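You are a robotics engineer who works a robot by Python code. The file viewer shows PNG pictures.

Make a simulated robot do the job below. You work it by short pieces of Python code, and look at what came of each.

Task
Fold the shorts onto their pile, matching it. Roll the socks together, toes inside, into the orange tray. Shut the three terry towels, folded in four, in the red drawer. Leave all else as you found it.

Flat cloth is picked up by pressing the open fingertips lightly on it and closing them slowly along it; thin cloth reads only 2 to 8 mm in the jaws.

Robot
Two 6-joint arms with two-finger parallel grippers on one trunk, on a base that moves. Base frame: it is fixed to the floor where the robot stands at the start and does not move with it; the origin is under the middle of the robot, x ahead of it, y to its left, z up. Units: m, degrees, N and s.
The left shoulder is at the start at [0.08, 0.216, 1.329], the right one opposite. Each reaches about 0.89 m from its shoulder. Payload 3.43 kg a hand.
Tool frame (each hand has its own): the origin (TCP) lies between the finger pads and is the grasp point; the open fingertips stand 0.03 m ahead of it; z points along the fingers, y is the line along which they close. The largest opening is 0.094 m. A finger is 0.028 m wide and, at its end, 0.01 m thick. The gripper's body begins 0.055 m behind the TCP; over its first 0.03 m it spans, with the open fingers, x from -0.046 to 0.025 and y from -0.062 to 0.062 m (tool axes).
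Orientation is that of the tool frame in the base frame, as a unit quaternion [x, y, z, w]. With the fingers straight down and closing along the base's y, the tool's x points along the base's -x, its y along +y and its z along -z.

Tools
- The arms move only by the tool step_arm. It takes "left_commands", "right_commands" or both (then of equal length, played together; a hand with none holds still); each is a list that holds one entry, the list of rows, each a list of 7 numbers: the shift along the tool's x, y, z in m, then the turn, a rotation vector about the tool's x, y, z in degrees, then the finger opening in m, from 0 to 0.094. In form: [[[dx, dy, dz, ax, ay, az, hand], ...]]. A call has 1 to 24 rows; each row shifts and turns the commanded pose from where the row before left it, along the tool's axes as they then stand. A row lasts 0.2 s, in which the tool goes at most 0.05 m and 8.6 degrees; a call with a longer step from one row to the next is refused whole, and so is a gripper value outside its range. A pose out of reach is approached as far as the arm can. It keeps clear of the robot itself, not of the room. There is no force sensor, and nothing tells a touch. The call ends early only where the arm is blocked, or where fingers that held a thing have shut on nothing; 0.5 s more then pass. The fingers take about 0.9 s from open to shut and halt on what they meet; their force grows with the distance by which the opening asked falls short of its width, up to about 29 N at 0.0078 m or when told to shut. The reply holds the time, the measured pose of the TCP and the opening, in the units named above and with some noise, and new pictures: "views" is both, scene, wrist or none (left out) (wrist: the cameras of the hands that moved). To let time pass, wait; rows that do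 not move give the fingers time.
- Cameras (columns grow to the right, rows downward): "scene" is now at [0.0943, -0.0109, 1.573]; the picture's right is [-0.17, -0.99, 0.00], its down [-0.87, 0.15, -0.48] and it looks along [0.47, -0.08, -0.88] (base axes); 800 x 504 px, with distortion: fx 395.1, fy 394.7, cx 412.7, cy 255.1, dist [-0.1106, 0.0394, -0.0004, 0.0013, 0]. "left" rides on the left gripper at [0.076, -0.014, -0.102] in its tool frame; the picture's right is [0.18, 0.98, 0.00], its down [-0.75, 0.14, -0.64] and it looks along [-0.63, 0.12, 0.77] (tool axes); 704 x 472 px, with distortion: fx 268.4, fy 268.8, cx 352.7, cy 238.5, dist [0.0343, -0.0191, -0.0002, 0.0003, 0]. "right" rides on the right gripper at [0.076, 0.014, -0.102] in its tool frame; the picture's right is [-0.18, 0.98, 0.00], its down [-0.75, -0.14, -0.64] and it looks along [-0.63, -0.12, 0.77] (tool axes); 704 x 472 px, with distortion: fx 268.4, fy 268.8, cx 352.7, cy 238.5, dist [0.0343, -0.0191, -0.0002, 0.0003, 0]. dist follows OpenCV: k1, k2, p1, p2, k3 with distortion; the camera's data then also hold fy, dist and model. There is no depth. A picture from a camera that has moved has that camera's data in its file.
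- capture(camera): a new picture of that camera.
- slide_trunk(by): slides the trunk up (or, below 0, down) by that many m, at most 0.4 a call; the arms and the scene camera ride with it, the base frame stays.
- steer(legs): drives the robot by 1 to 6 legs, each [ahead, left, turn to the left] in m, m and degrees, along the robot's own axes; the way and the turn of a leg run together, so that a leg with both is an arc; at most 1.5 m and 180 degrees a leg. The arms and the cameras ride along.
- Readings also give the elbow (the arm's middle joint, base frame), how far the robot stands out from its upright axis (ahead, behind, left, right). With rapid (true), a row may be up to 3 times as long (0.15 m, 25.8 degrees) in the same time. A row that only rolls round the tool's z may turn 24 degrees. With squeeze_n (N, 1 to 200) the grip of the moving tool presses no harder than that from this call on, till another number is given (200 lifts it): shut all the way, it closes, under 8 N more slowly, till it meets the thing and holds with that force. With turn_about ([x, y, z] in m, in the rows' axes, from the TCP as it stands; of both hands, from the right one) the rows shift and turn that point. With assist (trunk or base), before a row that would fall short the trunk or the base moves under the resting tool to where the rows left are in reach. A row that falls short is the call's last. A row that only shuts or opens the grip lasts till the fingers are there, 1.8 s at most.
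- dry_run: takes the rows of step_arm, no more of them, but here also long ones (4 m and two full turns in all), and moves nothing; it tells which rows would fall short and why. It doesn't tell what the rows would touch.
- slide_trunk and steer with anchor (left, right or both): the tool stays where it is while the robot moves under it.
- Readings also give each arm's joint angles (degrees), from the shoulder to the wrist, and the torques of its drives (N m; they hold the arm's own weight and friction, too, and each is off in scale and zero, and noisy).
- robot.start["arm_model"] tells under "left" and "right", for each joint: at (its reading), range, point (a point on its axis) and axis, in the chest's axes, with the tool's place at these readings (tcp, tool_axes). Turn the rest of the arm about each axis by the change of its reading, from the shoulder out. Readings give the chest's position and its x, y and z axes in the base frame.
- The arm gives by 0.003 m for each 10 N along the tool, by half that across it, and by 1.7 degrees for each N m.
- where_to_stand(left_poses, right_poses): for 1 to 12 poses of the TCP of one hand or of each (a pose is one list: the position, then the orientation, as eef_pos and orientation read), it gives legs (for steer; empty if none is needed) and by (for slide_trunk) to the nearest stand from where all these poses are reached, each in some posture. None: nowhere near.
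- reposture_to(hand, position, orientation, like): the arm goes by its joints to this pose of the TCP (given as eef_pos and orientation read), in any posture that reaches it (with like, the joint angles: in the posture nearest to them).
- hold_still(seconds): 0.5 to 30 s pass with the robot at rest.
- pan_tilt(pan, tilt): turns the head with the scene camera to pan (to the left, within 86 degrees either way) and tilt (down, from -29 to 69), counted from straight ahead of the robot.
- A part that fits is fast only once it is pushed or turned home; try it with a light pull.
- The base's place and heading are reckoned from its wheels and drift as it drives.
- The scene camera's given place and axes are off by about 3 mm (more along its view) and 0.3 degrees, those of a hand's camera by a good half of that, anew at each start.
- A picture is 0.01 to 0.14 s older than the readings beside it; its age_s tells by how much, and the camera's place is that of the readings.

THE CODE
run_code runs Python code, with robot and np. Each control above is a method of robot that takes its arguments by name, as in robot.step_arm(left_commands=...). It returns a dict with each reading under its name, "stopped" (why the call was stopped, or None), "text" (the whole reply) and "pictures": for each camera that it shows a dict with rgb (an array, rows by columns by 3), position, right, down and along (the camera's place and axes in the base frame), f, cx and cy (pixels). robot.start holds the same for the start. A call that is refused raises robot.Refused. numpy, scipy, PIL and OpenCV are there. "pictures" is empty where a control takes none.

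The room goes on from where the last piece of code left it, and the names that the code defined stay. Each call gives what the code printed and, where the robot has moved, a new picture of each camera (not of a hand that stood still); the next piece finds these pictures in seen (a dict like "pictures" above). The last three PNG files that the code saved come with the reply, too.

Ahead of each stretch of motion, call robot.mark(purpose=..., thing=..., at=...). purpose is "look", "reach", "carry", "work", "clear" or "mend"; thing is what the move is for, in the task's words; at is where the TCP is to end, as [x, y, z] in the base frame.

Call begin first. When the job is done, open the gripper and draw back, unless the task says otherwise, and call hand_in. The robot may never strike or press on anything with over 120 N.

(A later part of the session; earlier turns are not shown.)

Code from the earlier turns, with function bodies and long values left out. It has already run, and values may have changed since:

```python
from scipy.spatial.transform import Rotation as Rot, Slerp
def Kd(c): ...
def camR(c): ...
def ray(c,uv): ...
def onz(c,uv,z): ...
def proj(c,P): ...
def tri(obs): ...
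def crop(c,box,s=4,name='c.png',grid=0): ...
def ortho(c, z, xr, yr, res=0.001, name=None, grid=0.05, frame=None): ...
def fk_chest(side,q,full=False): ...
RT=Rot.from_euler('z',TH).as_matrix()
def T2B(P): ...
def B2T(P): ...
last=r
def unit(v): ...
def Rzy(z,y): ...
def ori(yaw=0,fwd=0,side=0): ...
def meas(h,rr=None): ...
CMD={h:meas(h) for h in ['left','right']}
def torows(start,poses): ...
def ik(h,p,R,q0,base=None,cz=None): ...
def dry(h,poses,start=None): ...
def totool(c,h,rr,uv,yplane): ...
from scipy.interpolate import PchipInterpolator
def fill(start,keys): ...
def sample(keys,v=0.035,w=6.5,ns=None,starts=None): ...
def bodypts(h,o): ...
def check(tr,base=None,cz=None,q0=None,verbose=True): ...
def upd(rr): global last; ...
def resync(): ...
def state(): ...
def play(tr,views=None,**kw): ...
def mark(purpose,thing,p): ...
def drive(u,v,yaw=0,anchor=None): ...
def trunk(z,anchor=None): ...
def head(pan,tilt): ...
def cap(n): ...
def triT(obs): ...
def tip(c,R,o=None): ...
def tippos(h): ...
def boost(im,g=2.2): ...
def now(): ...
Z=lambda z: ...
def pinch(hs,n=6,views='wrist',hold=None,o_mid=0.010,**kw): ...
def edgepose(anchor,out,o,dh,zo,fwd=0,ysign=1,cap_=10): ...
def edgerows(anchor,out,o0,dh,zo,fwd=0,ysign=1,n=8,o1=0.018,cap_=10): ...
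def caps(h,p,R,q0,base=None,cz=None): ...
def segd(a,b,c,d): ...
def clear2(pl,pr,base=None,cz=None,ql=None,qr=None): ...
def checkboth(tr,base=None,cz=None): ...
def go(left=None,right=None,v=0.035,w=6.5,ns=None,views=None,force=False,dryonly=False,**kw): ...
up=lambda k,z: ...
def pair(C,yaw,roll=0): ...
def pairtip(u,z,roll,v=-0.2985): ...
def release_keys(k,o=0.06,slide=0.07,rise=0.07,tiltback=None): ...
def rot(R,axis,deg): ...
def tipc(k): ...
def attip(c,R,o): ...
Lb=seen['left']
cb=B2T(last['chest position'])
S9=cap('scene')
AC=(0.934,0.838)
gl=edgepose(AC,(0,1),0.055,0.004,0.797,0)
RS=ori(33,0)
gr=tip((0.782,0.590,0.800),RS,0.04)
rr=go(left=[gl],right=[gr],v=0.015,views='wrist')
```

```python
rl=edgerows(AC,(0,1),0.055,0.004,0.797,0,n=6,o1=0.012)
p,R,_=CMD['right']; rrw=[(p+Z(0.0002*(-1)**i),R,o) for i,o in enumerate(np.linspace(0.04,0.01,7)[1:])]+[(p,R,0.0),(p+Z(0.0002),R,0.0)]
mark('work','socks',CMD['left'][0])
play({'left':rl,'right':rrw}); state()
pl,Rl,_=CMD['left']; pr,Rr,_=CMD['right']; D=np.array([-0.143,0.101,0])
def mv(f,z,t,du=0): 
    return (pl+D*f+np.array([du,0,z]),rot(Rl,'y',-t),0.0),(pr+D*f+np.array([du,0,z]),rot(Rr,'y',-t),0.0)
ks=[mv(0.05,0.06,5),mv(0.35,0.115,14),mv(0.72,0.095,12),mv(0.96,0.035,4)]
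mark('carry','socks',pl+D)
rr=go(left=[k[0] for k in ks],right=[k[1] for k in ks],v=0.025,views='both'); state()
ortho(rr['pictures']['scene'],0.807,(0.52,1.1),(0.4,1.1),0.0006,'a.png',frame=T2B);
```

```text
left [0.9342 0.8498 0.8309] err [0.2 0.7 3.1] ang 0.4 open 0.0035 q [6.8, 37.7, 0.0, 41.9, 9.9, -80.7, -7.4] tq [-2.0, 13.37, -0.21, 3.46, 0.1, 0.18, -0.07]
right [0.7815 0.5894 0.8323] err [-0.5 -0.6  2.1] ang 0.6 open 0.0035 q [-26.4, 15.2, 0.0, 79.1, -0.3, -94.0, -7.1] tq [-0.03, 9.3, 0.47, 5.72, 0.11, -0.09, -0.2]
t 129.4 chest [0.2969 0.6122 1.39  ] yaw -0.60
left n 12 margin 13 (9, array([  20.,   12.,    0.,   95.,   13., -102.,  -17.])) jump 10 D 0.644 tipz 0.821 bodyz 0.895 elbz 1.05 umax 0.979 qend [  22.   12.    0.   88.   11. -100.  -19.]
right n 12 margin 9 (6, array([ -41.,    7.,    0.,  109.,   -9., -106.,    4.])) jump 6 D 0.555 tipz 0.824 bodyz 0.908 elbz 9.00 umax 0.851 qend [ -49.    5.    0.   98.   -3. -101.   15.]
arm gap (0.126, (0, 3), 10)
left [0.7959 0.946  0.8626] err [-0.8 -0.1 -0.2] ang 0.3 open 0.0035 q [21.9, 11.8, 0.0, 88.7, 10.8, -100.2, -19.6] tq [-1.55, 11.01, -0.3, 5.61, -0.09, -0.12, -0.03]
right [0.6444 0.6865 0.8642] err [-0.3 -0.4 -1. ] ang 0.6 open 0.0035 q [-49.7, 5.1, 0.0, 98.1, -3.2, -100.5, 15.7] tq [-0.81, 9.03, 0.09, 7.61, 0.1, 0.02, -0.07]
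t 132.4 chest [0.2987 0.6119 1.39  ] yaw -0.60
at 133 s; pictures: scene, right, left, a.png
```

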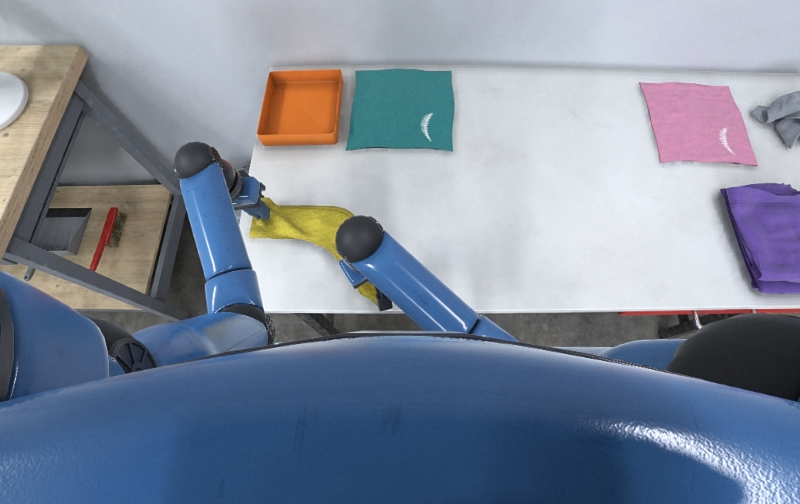

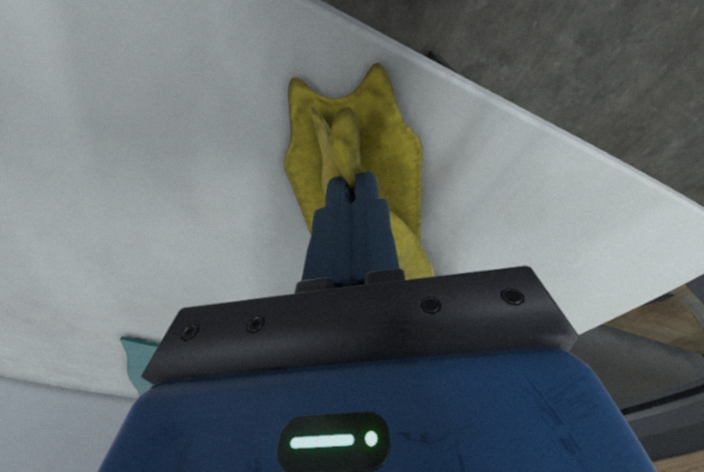

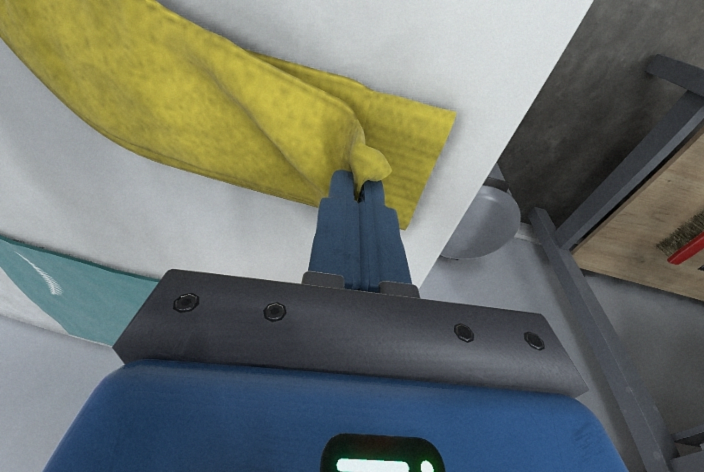

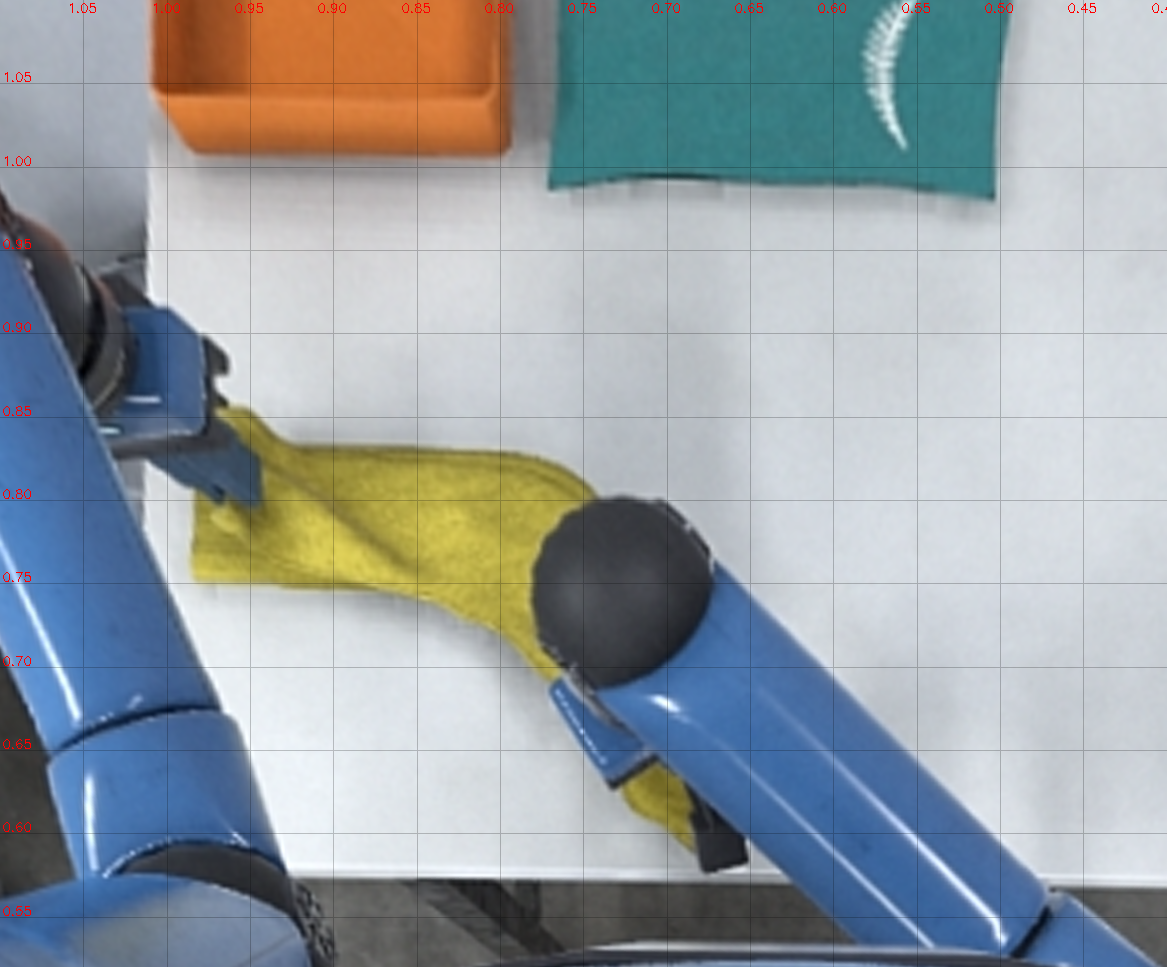

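```python
k=mv(1.0,0.012,0)
AB=(0.791,0.939)
o1=edgepose(AB,(0,1),0.06,0.004,0.812,0)
mark('clear','socks',o1[0]+Z(0.04))
rr=go(left=[k[0],(k[0][0],k[0][1],0.012),o1,up(o1,0.04)],right=[k[1],(k[1][0],Rr,0.012),(k[1][0]+Z(0.002),Rr,0.045),(k[1][0]+np.array([0.0,-0.02,0.06]),Rr,0.05)],ns=[2,1,3,3],views='both'); state()
ortho(rr['pictures']['left'],0.807,(0.7,0.88),(0.8,1.05),0.0003,'a.png',frame=T2B,grid=0.02);
```

```text
left n 9 margin 10 (8, array([  22.,   14.,    0.,   90.,    4., -105.,  -20.])) jump 4 D 0.561 tipz 0.807 bodyz 0.883 elbz 1.05 umax 0.841 qend [  22.   14.    0.   90.    4. -105.  -20.]
right n 9 margin 5 (8, array([ -47.,    5.,    0.,  105.,   -0., -110.,   13.])) jump 5 D 0.524 tipz 0.812 bodyz 0.897 elbz 9.00 umax 0.711 qend [ -47.    5.    0.  105.   -0. -110.   13.]
arm gap (0.124, (0, 3), 8)
left [0.7911 0.9708 0.8834] err [ 0.1 -0.1 -0.5] ang 0.2 open 0.0602 q [21.8, 13.8, 0.0, 90.3, 3.5, -105.6, -20.0] tq [-1.42, 11.83, -0.03, 5.24, -0.21, -0.04, -0.03]
right [0.6383 0.6705 0.9011] err [-0.7 -0.5 -1.1] ang 0.6 open 0.0512 q [-47.2, 5.0, 0.0, 105.0, -0.2, -109.9, 13.8] tq [-0.82, 9.22, 0.02, 7.09, 0.25, 0.07, -0.1]
t 135.2 chest [0.2989 0.6124 1.39  ] yaw -0.60
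at 135 s; pictures: scene, right, left, a.png
```

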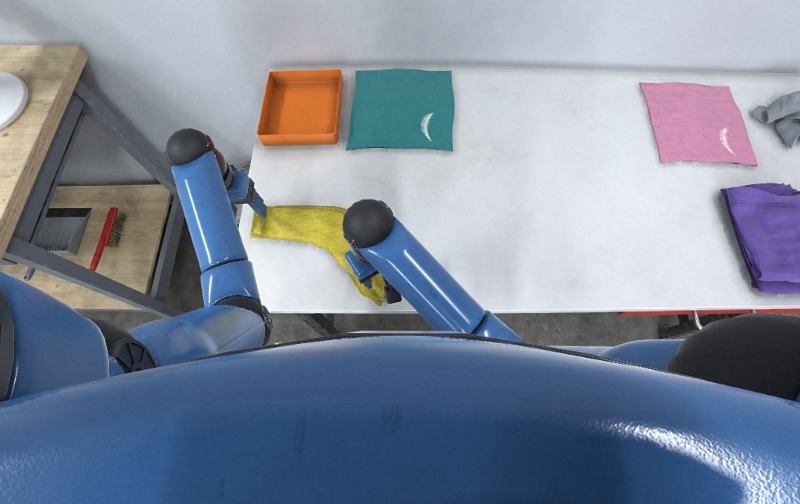

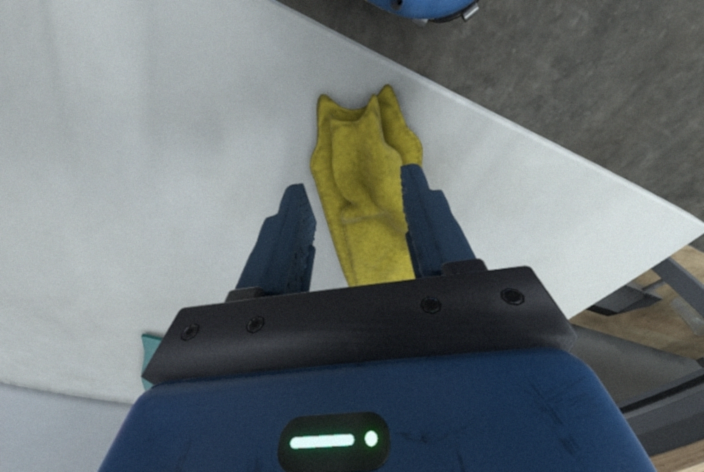

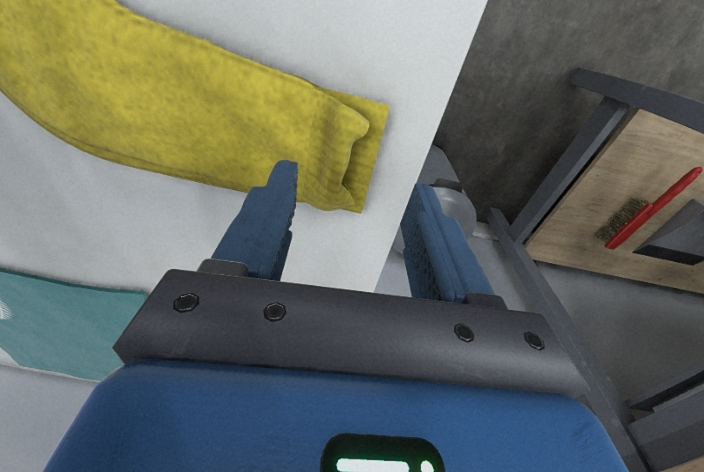

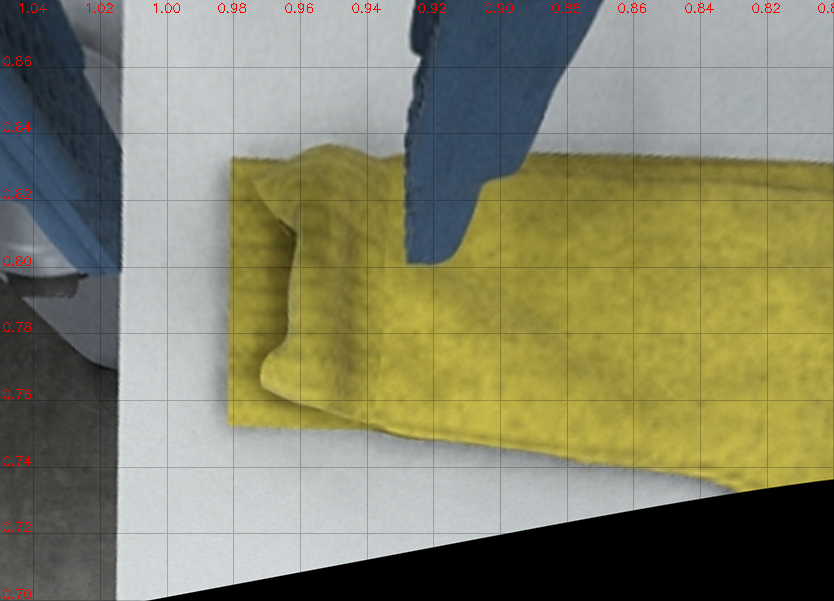

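```python
AB=(0.792,0.928)
g=edgepose(AB,(0,1),0.062,0.005,0.797,0)
mark('reach','socks',g[0])
go(left=[up(g,0.025),g],v=[0.02,0.012])
mark('work','socks',g[0])
rr=play({'left':edgerows(AB,(0,1),0.062,0.005,0.797,0,n=6,o1=0.014)},views=None); state()
mark('carry','socks',(0.93,0.62,1.38))
rr=go(left=[((0.80,0.915,0.90),ori(3,5,-18),0.0),((0.83,0.85,1.0),ori(8,10,-32),0.0)],right=[((0.68,0.55,0.93),ori(20,15),0.07),((0.74,0.42,0.96),ori(5,35),0.09)],v=0.03,views='both'); state()
```

```text
left n 4 margin 13 (0, array([  21.,   13.,    0.,   88.,    4., -102.,  -19.])) jump 3 D 0.564 tipz 0.796 bodyz 0.879 elbz 1.05 umax 0.842 qend [ 21.  13.   0.  82.   4. -96. -20.]
arm gap (0.124, (0, 3), 0)
left [0.7926 0.9397 0.8317] err [ 0.6 -0.4  3.7] ang 0.2 open 0.007 q [20.7, 13.1, 0.0, 81.4, 9.5, -97.7, -18.9] tq [-1.52, 7.36, -0.21, 2.57, -0.42, -0.19, -0.06]
right [0.638  0.6708 0.9015] err [-1.  -0.2 -0.7] ang 0.6 open 0.0512 q [-47.2, 5.1, 0.0, 104.9, -0.2, -109.9, 13.9] tq [0.01, 8.99, 0.09, 7.83, 0.3, 0.02, -0.15]
t 143.2 chest [0.2977 0.6116 1.39  ] yaw -0.60
left n 10 margin 4 (9, array([  18.,   15.,    0.,  104.,   36., -111.,    3.])) jump 4 D 0.557 tipz 0.810 bodyz 0.883 elbz 1.05 umax 0.864 qend [  18.   15.    0.  104.   36. -111.    3.]
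right n 10 margin 6 (0, array([ -44.,    2.,    0.,  110.,   -1., -109.,   12.])) jump 5 D 0.453 tipz 0.877 bodyz 0.961 elbz 9.00 umax 0.773 qend [ -4. -15.   0. 129.   1. -79.  -1.]
arm gap (0.147, (0, 3), 0)
left [0.8304 0.849  0.9994] err [ 0.4 -1.  -0.6] ang 0.5 open 0.0067 q [17.9, 14.7, 0.0, 104.5, 35.4, -110.9, 3.2] tq [-0.73, 11.54, -0.29, 4.63, 0.37, 0.33, -0.13]
right [0.7381 0.4195 0.9596] err [-1.9 -0.5 -0.4] ang 0.4 open 0.0905 q [-4.2, -15.1, 0.0, 129.5, 0.7, -79.5, -1.1] tq [-0.45, 2.12, 0.16, 8.41, 0.2, 0.81, -0.09]
t 145.8 chest [0.2988 0.6123 1.39  ] yaw -0.60
at 146 s; pictures: scene, right, left
```

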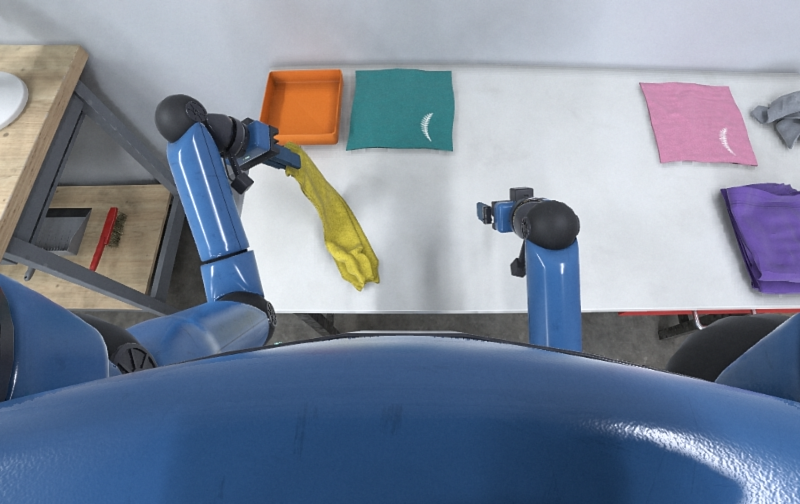

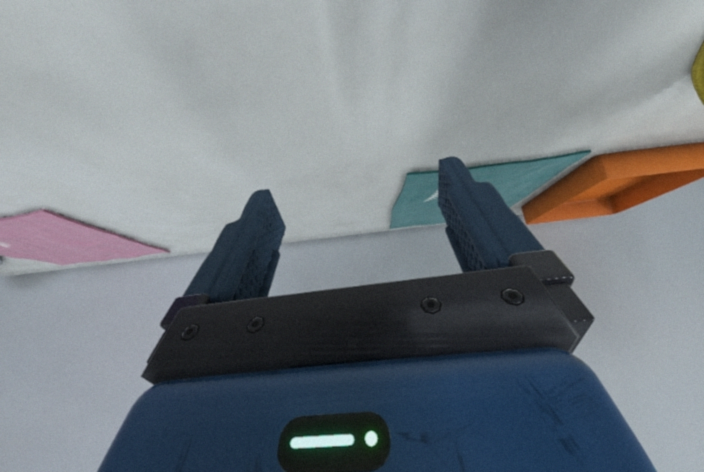

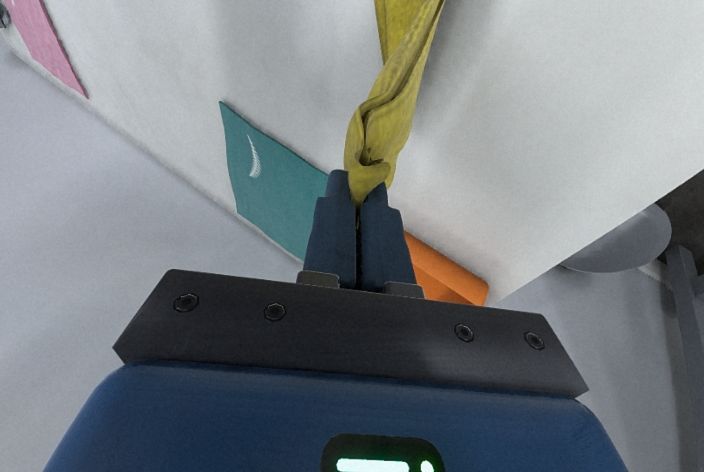

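```python
from scipy.optimize import least_squares
def fkT(h,q,cz=None):
    P,A=fk_chest(h,q); cp=B2T(last['chest position']); cR=RT.T@np.array(last['chest axes']).T
    if cz is not None: cp[2]=cz
    U,_,Vt=np.linalg.svd(cR@A)
    return cp+cR@P, U@Vt
def wristpose(h,p,j5,j6,j7,q0=(0,5,80),cz=None):
    f=lambda x:fkT(h,[x[0],x[1],0,x[2],j5,j6,j7],cz)[0]-np.array(p)
    s=least_squares(f,q0); q=np.array([s.x[0],s.x[1],0,s.x[2],j5,j6,j7]); P,R=fkT(h,q,cz); return q,P,R
def pitchyaw(R): z=R[:,2]; return np.degrees(np.arcsin(z[2])).round(1),np.degrees(np.arctan2(z[1],z[0])).round(1)
trunk(1.50)
mark('carry','socks',(0.94,0.60,1.38))
rr=go(left=[((0.90,0.76,1.25),ori(14,12,-45),0.0),((0.95,0.62,1.375),ori(18,15,-55),0.0)],v=0.032,views='both'); state()
for p in [(0.84,0.54,1.02),(0.92,0.58,1.02),(0.92,0.58,1.08)]:
    for j6 in [-12,12]:
        q,P,R=wristpose('right',p,-158,j6,-167); print(p,q.round(1),pitchyaw(R),R[:,0].round(2))
```

```text
left n 12 margin 3 (1, array([  15.,   20.,    0.,  105.,   40., -112.,   12.])) jump 4 D 0.491 tipz 1.102 bodyz 1.141 elbz 1.16 umax 0.975 qend [ -6.  42.   0. 101.  44. -99.  42.]
arm gap (0.271, (0, 3), 11)
left [0.9519 0.622  1.3766] err [1.9 2.  1.6] ang 0.4 open 0.0067 q [-5.6, 42.5, 0.0, 100.7, 43.9, -99.1, 42.3] tq [-0.88, 17.17, -0.27, 4.5, 0.39, 1.05, -0.09]
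right [0.7388 0.4199 1.07  ] err [0.2 0.1 0.5] ang 0.2 open 0.0905 q [-4.3, -14.9, 0.0, 129.4, 0.6, -79.6, -1.0] tq [-0.39, 2.93, -0.11, 8.63, 0.27, 0.7, -0.09]
t 151.0 chest [0.2988 0.6124 1.5002] yaw -0.60
(0.84, 0.54, 1.02) [ -19.9   -8.8    0.    85.5 -158.   -12.  -167. ] (np.float64(-2.1), np.float64(14.7)) [-0.17  0.54 -0.82]
(0.84, 0.54, 1.02) [ -16.2   -9.7    0.    95.2 -158.    12.  -167. ] (np.float64(-15.6), np.float64(20.0)) [-0.41  0.47 -0.78]
(0.92, 0.58, 1.02) [ -21.1    5.5    0.    70.5 -158.   -12.  -167. ] (np.float64(-2.9), np.float64(15.8)) [-0.19  0.53 -0.82]
(0.92, 0.58, 1.02) [ -17.9    4.5    0.    80.5 -158.    12.  -167. ] (np.float64(-16.2), np.float64(21.8)) [-0.43  0.46 -0.78]
(0.92, 0.58, 1.08) [ -21.1    3.7    0.    79.3 -158.   -12.  -167. ] (np.float64(4.1), np.float64(15.8)) [-0.1   0.57 -0.82]
(0.92, 0.58, 1.08) [ -17.9    2.7    0.    89.1 -158.    12.  -167. ] (np.float64(-9.3), np.float64(21.6)) [-0.34  0.49 -0.81]
at 152 s; pictures: scene, right, left
```

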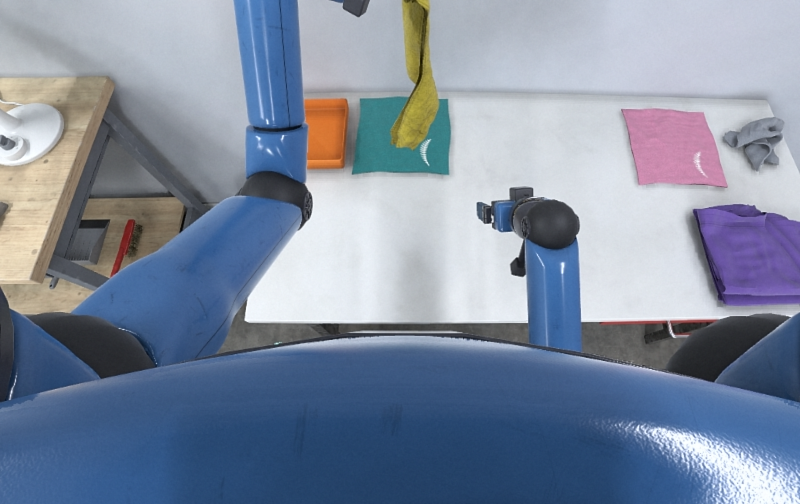

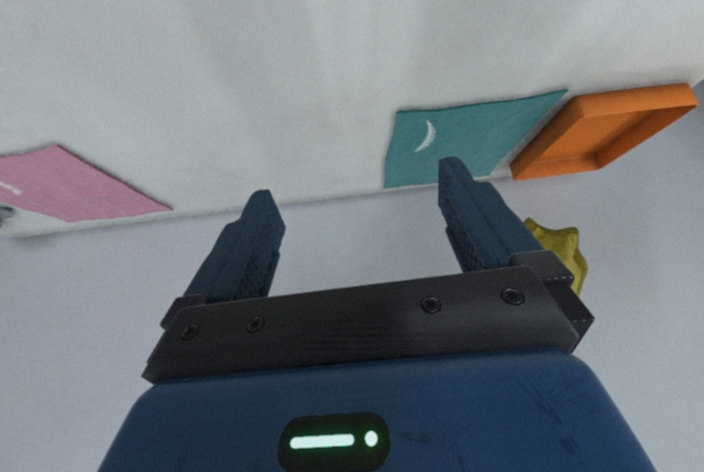

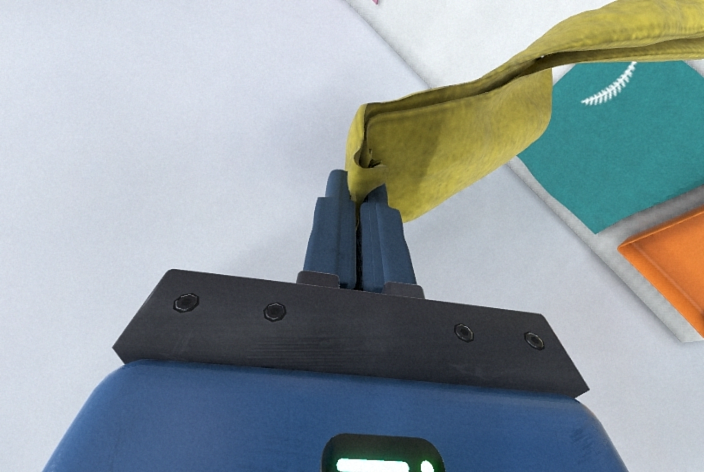

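```python
S10=cap('scene');R10=cap('right');L10=cap('left')
crop(S10,(360,0,470,170),6,'a.png',10)
crop(R10,(490,190,620,330),6,'b.png',10)
```

```text
at 155 s; pictures: a.png, b.png
```

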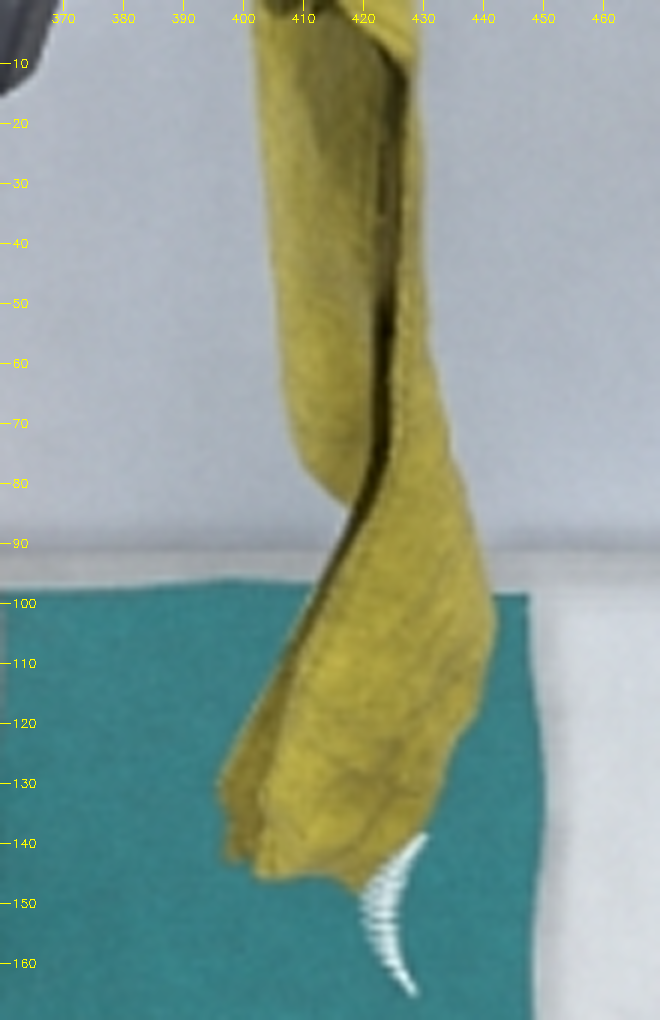

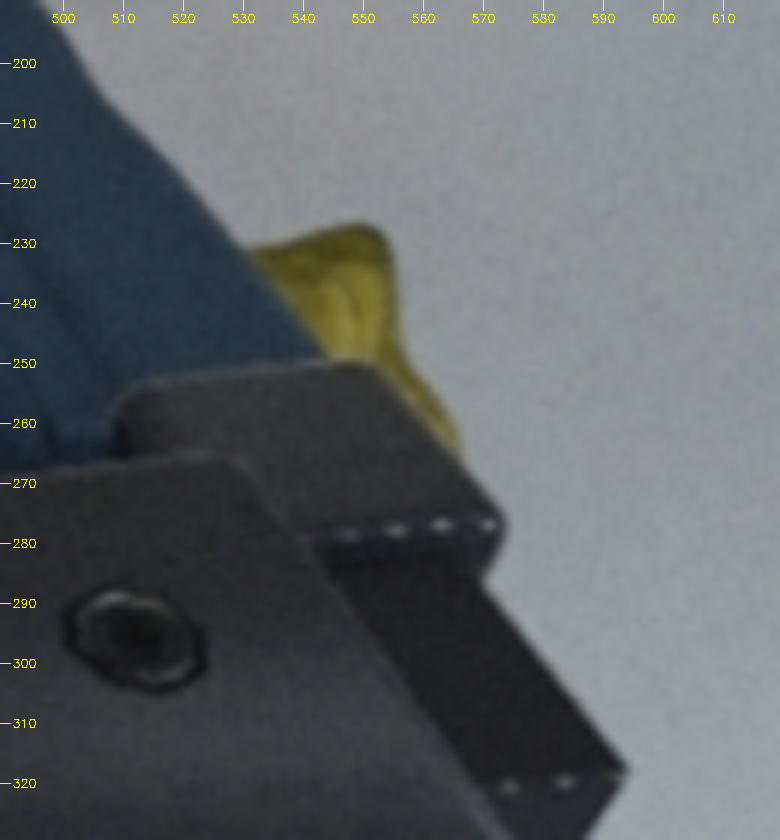

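```python
print([B2T(onz(S10,[(410,147)],z)) for z in (1.0,1.03,1.06)], triT([(S10,(404,145)),(R10,(550,228))]))
q,P,R=wristpose('right',(0.81,0.53,1.04),-158,14,-167); print(q,pitchyaw(R))
mark('reach','socks',P)
rr=upd(robot.reposture_to(hand='right',position=[float(x) for x in T2B(P)],orientation=[float(x) for x in Rot.from_matrix(RT@R).as_quat()],like=[float(x) for x in q]))
resync(); state()
S10=cap('scene');R10=cap('right')
crop(S10,(350,0,520,230),4,'a.png',10);
```

```text
[array([0.9314, 0.6094, 1.    ]), array([0.9091, 0.6095, 1.03  ]), array([0.8868, 0.6095, 1.06  ])] (array([0.9061, 0.6215, 1.0426]), [0.0011, 0.0011])
[ -15.6352  -15.1448    0.      103.1646 -158.       14.     -167.    ] (np.float64(-14.9), np.float64(20.2))
left [0.9521 0.6221 1.3765] err [0. 0. 0.] ang 0.0 open 0.0067 q [-5.5, 42.5, 0.0, 100.7, 43.9, -99.1, 42.2] tq [-1.23, 17.69, -0.09, 4.13, 0.27, 0.85, -0.06]
right [0.8098 0.53   1.04  ] err [0. 0. 0.] ang 0.0 open 0.0905 q [-15.8, -15.2, 0.0, 103.2, -158.4, 13.7, -166.7] tq [-0.69, 3.1, -0.14, 9.33, 0.34, -1.11, -0.13]
t 160.7 chest [0.299  0.612  1.5002] yaw -0.60
at 161 s; pictures: scene, right, a.png
```

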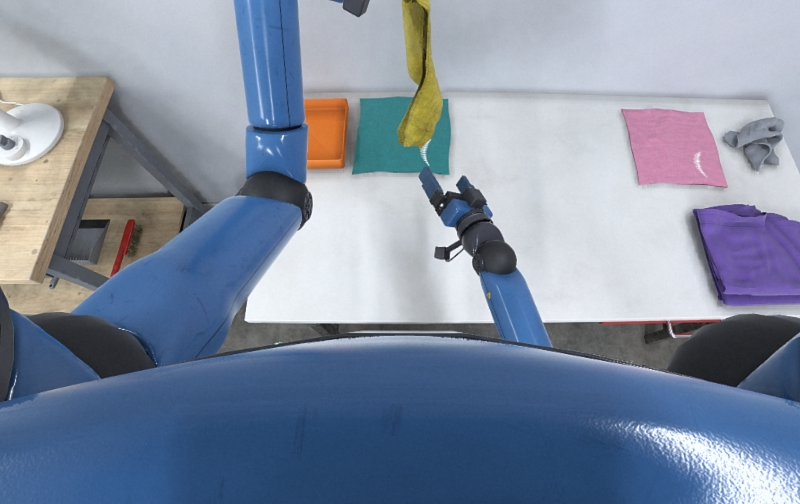

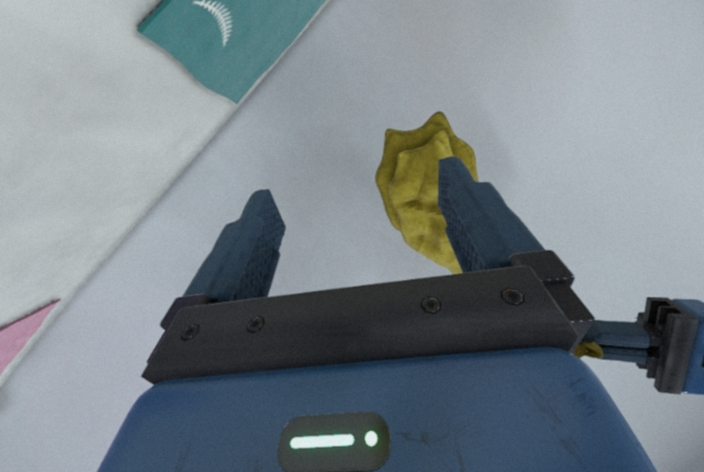

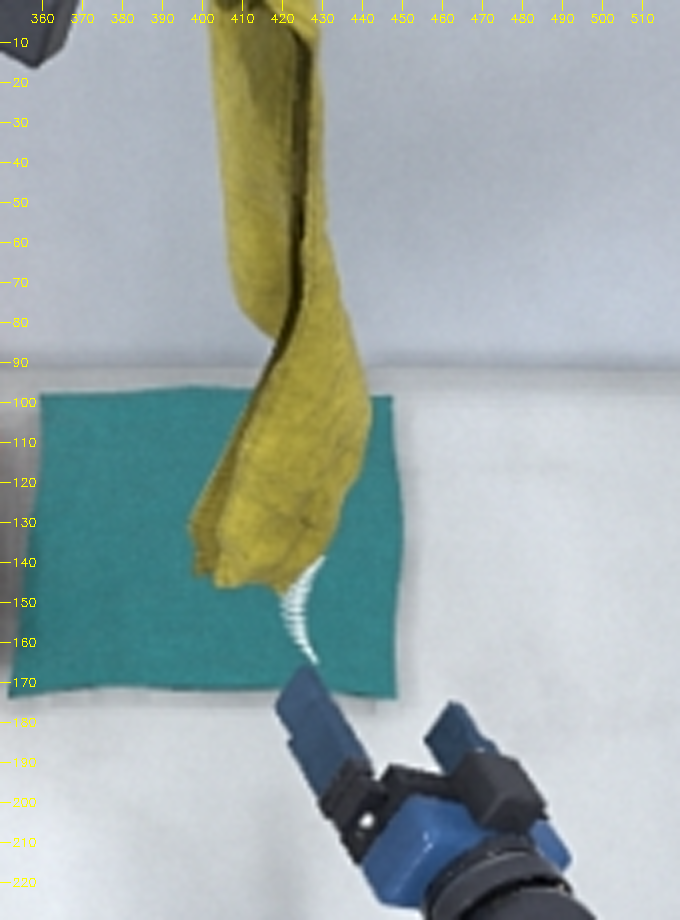

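```python
crop(R10,(350,90,510,290),5,'a.png',10)
for nm,a,b in [('B instep tip',(399,142.5),(439,113)),('B sole tip',(419.5,147),(387,130)),('A instep tip',(404,146),(441,131)),('A sole tip',(418,146),(400,152)),('B instep shoulder',(396.5,132),(474,153)),('B sole shoulder',(433,132),(376,180))]:
    print(nm,*triT([(S10,a),(R10,b)]))
```

```text
B instep tip [0.9121 0.6313 1.0434] [0.0017, 0.0017]
B sole tip [0.9127 0.5901 1.0242] [0.0014, 0.0014]
A instep tip [0.8968 0.6197 1.0519] [0.0026, 0.0026]
A sole tip [0.9034 0.5893 1.0421] [0.0032, 0.0032]
B instep shoulder [0.9071 0.6333 1.0857] [0.0036, 0.0036]
B sole shoulder [0.9335 0.5599 1.0492] [0.0002, 0.0002]
at 161 s; pictures: a.png
```

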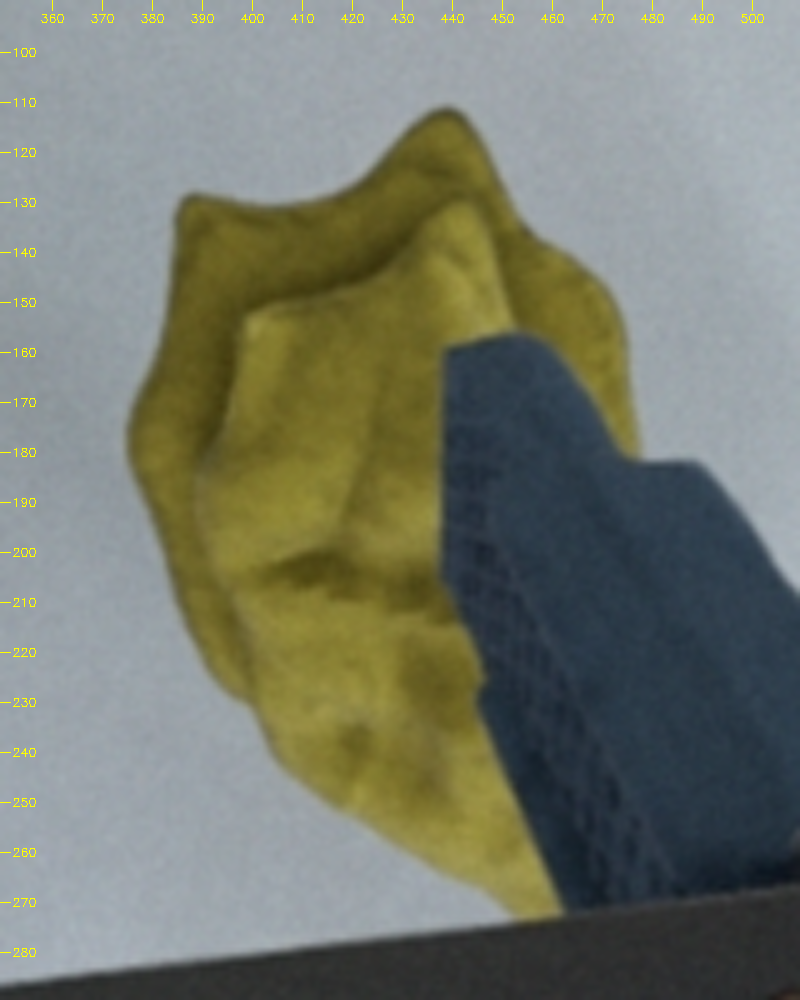

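```python
pH,RH,_=CMD['left']; tH=tipc(CMD['left']); toe=np.array([0.912,0.603,1.06]); print(tH)
def Hturn(a,t): return attip(t,rot(RH,'z',a),0.0)
M=Rot.from_euler('z',78,degrees=True).as_matrix(); print('toe rel',M@(toe-tH))
t2=np.array([0.925,0.575,1.06])-M@(toe-tH); print(t2)
ks=[Hturn(8,tH*0.9+t2*0.1),Hturn(39,(tH+t2)/2),Hturn(70,tH*0.1+t2*0.9),Hturn(78,t2)]
mark('carry','socks',ks[-1][0])
rr=go(left=ks,ns=[2,5,5,2]); state()
rr=upd(robot.hold_still(seconds=1.5))
S10=cap('scene');R10=cap('right')
crop(S10,(350,0,520,230),4,'a.png',10); crop(R10,(230,60,530,300),4,'b.png',10);
```

```text
[0.964  0.6002 1.3599]
toe rel [-0.0136 -0.0503 -0.2999]
[0.9386 0.6253 1.3599]
left n 14 margin 13 (13, array([ -34.,   38.,    0.,  110.,  -42., -102.,   97.])) jump 8 D 0.480 tipz 1.348 bodyz 1.351 elbz 1.22 umax 0.976 qend [ -34.   38.    0.  110.  -42. -102.   97.]
arm gap (0.161, (0, 2), 13)
left [0.9139 0.6184 1.3772] err [-0.7  0.2  0.7] ang 0.3 open 0.0065 q [-34.0, 38.2, 0.0, 110.7, -41.6, -101.8, 96.7] tq [-1.14, 16.05, -0.5, 4.23, -0.64, 0.88, -0.08]
right [0.8102 0.5299 1.0405] err [ 0.4 -0.1  0.5] ang 0.1 open 0.0905 q [-15.8, -15.2, 0.0, 103.2, -158.5, 13.8, -166.6] tq [-0.25, 3.69, -0.2, 9.24, 0.43, -1.12, -0.1]
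t 164.5 chest [0.2989 0.6119 1.5002] yaw -0.60
at 167 s; pictures: scene, left, a.png, b.png
```

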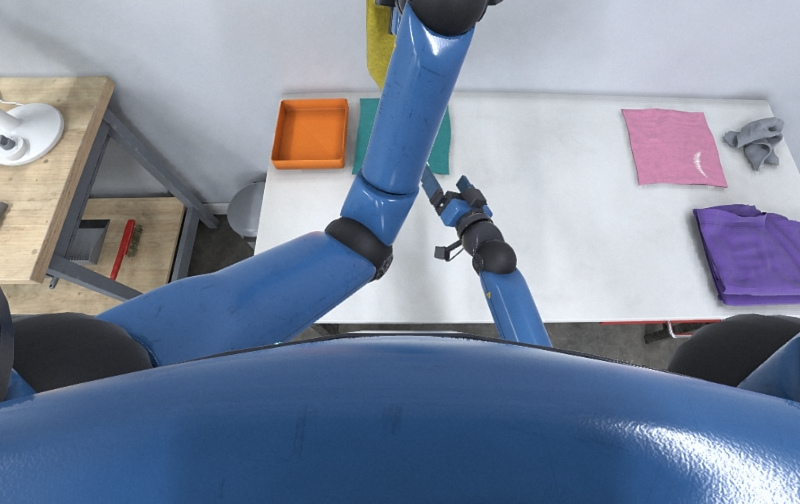

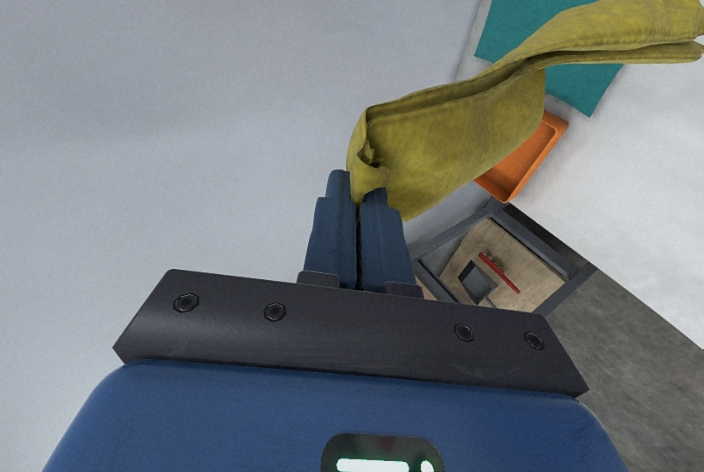

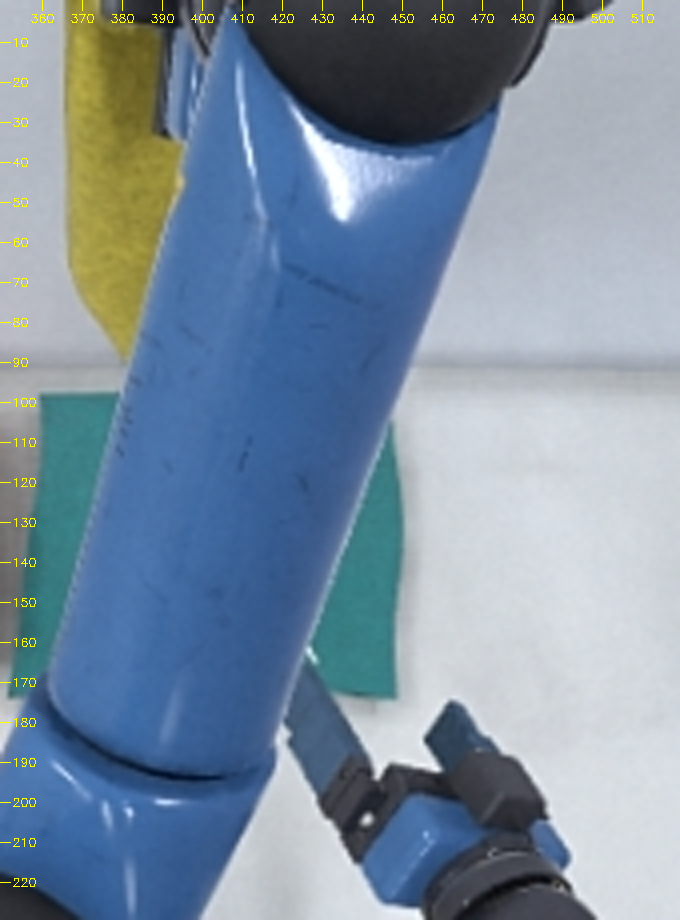

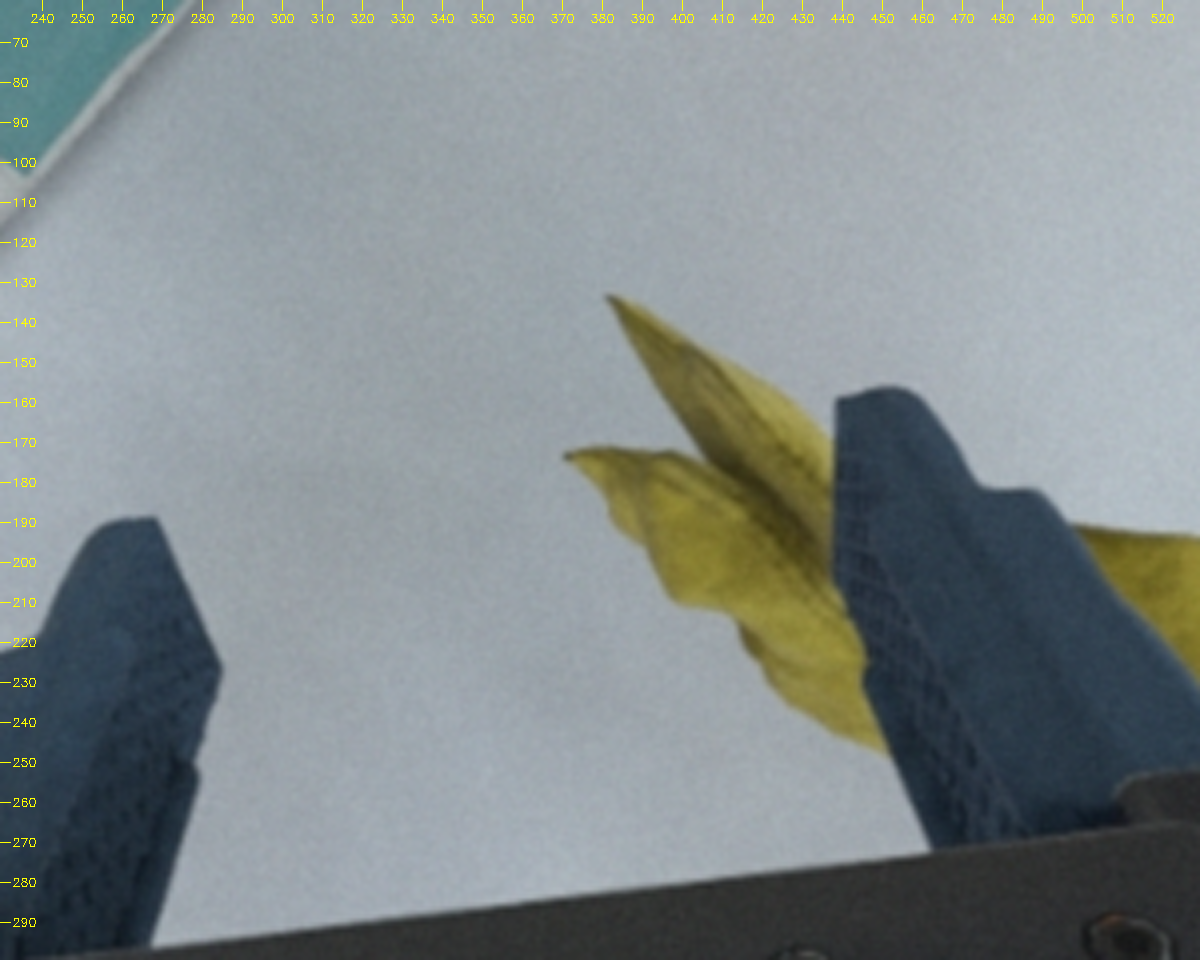

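```python
L10=cap('left');R10=cap('right')
crop(L10,(520,0,704,110),6,'a.png',10)
pts={'Bi':(0.9121,0.6313,1.0434),'Bs':(0.9127,0.5901,1.0242),'Ai':(0.8968,0.6197,1.0519),'As':(0.9034,0.5893,1.0421),'Bish':(0.9071,0.6333,1.0857),'Bssh':(0.9335,0.5599,1.0492)}
for k,p in pts.items():
    n=t2+M@(np.array(p)-tH); print(k,n,proj(R10,T2B(n)).round(0),proj(L10,T2B(n)).round(0))
print(*triT([(L10,(701,57)),(R10,(381.5,133.5))]))
```

```text
Bi [0.8973 0.581  1.0434] [[397. 157.]] [[707.  37.]]
Bs [0.9378 0.573  1.0242] [[366. 149.]] [[673.   5.]]
Ai [0.9055 0.5636 1.0519] [[386. 181.]] [[710.  11.]]
As [0.9366 0.5637 1.0421] [[373. 171.]] [[675.  -5.]]
Bish [0.8943 0.5765 1.0857] [[429. 201.]] [[702.  38.]]
Bssh [0.9716 0.5871 1.0492] [[389. 159.]] [[613.  13.]]
[0.8952 0.5912 1.0239] [0.0079, 0.0079]
at 167 s; pictures: a.png
```

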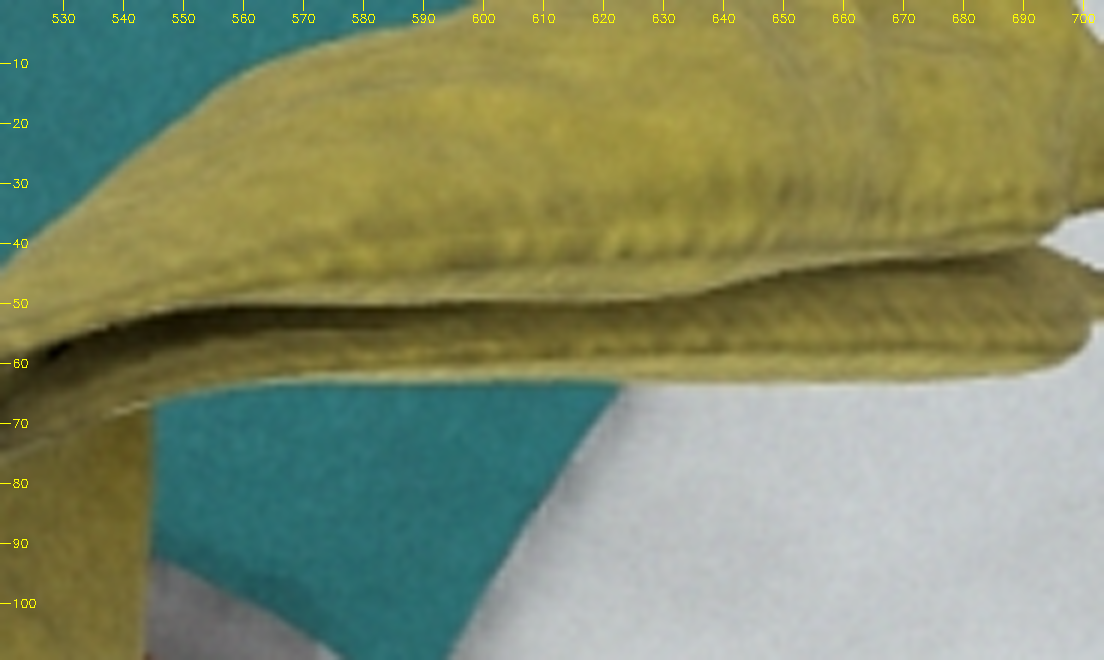

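```python
def wpath(h,keys,n,o=None):
    """keys: list of (pos,j5,j6,j7,opening); smooth path of n rows from the present state"""
    q=last[h+'_joint angles']; K=np.array([[*CMD[h][0],q[4],q[5],q[6],CMD[h][2]]]+[[*k[0],*k[1:]] for k in keys],float)
    t=np.r_[0,np.cumsum(n)]; X=PchipInterpolator(t,K)(np.arange(1,t[-1]+1)); out=[]; q0=(q[0],q[1],q[3])
    for x in X:
        qq,P,R=wristpose(h,x[:3],x[3],x[4],x[5],q0); q0=(qq[0],qq[1],qq[3]); out.append((P,R,x[6]))
    return out
def lim(tr):
    for h in tr:
        a=np.array(torows(CMD[h],tr[h])); print(h,'max step %.3f turn %.1f'%(np.linalg.norm(a[:,:3],axis=1).max(),np.linalg.norm(a[:,3:6],axis=1).max()))
tr={'right':wpath('right',[((0.865,0.562,1.072),-158,24,-167,0.094),((0.925,0.585,1.068),-158,28,-167,0.094)],[3,4])}
check(tr);lim(tr);print(checkboth(tr),pitchyaw(tr['right'][-1][1]))
mark('reach','socks',tr['right'][-1][0])
rr=play(tr,views='wrist'); state()
L10=cap('left'); crop(L10,(480,0,704,160),4,'a.png');
```

```text
right n 7 margin 5 (2, array([ -16.,   -5.,    0.,  101., -158.,   24., -167.])) jump 4 D 0.533 tipz 1.005 bodyz 1.001 elbz 9.00 umax 0.967 qend [ -16.    5.    0.   90. -158.   28. -167.]
right max step 0.028 turn 1.8
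(0.137, (0, 1), 6) (np.float64(-20.1), np.float64(26.3))
left [0.9149 0.6182 1.3769] err [0.3 0.  0.4] ang 0.3 open 0.0065 q [-34.1, 38.2, 0.0, 110.6, -41.6, -101.8, 96.7] tq [-1.37, 15.91, -0.25, 4.02, -0.68, 0.95, 0.0]
right [0.926  0.5849 1.0686] err [ 1.  -0.1  0.6] ang 0.1 open 0.0935 q [-16.3, 5.5, 0.0, 90.5, -158.5, 28.3, -166.4] tq [-0.21, 10.44, 0.24, 9.23, 0.38, -0.93, 0.0]
t 168.9 chest [0.2993 0.6122 1.5002] yaw -0.60
at 169 s; pictures: scene, right, a.png
```

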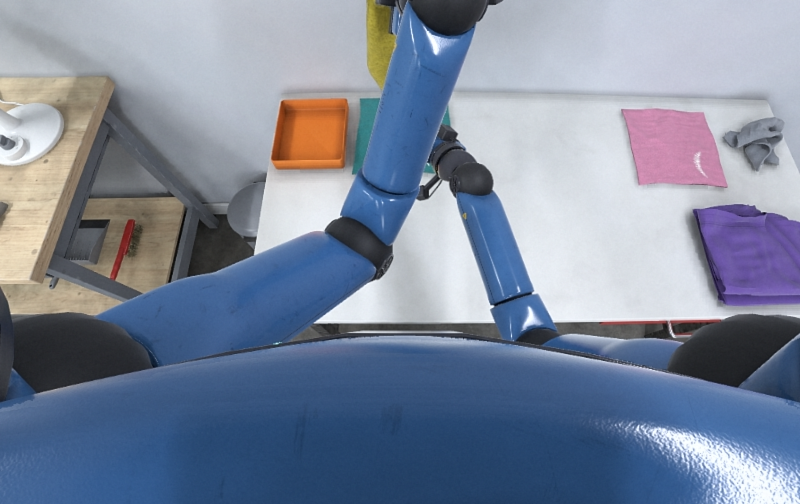

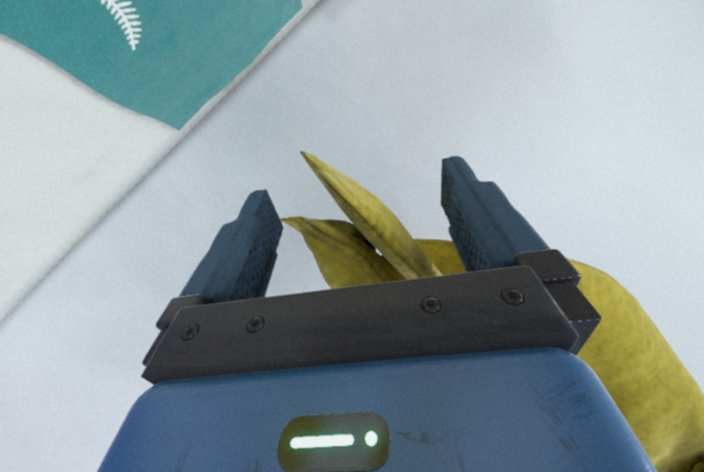

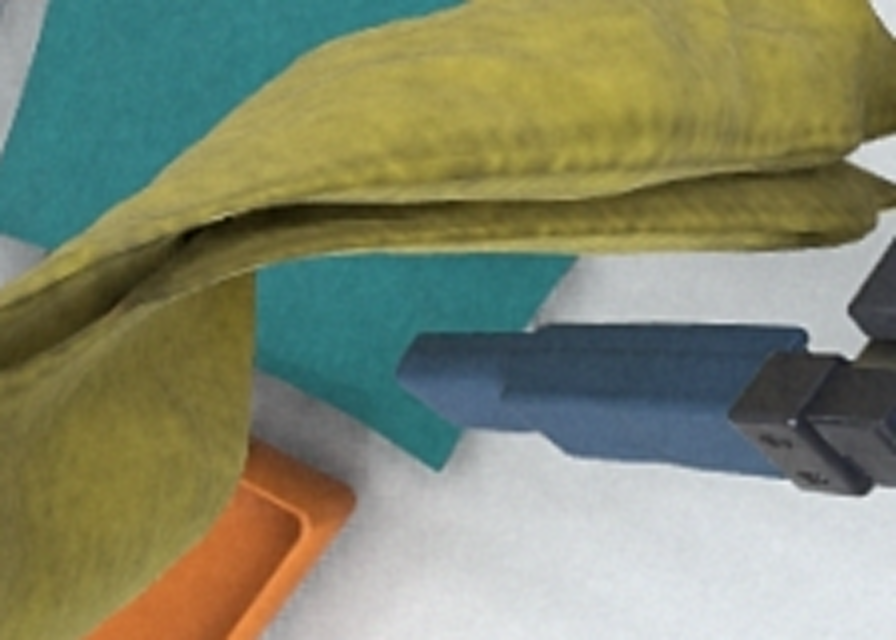

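```python
R11=cap('right'); crop(R11,(230,120,530,300),4,'a.png',10)
pW,RW_,_=meas('right')
for nm,a,b in [('Bs',(381.5,133.5),(301,152)),('As',(370.5,173.5),(281,218))]:
    p,e=triT([(R10,a),(R11,b)]); print(nm,p,e,'tool',(p-pW)@RW_)
for k,p in pts.items():
    n=t2+M@(np.array(p)-tH)+np.array([0,0.012,0]); print(k,((n-pW)@RW_),proj(R11,T2B(n)).round(0),proj(L10,T2B(n)).round(0))
```

```text
Bs [0.9368 0.5909 1.0245] [0.0004, 0.0004] tool [ 0.0302 -0.0216  0.0268]
As [0.9323 0.5608 1.0414] [0.0004, 0.0004] tool [ 0.0073 -0.0359  0.0047]
Bi [ 0.037  -0.0026 -0.0121] [[330. 167.]] [[697.  52.]]
Bs [ 0.0275 -0.0267  0.0253] [[293. 160.]] [[663.  21.]]
Ai [ 0.0192 -0.0134 -0.0153] [[314. 216.]] [[700.  27.]]
As [ 0.0108 -0.0241  0.0143] [[305. 199.]] [[666.  11.]]
Bish [ 0.0047  0.0179 -0.031 ] [[401. 259.]] [[689.  56.]]
Bssh [-0.0029 -0.0072  0.051 ] [[344. 182.]] [[604.  29.]]
at 169 s; pictures: a.png
```

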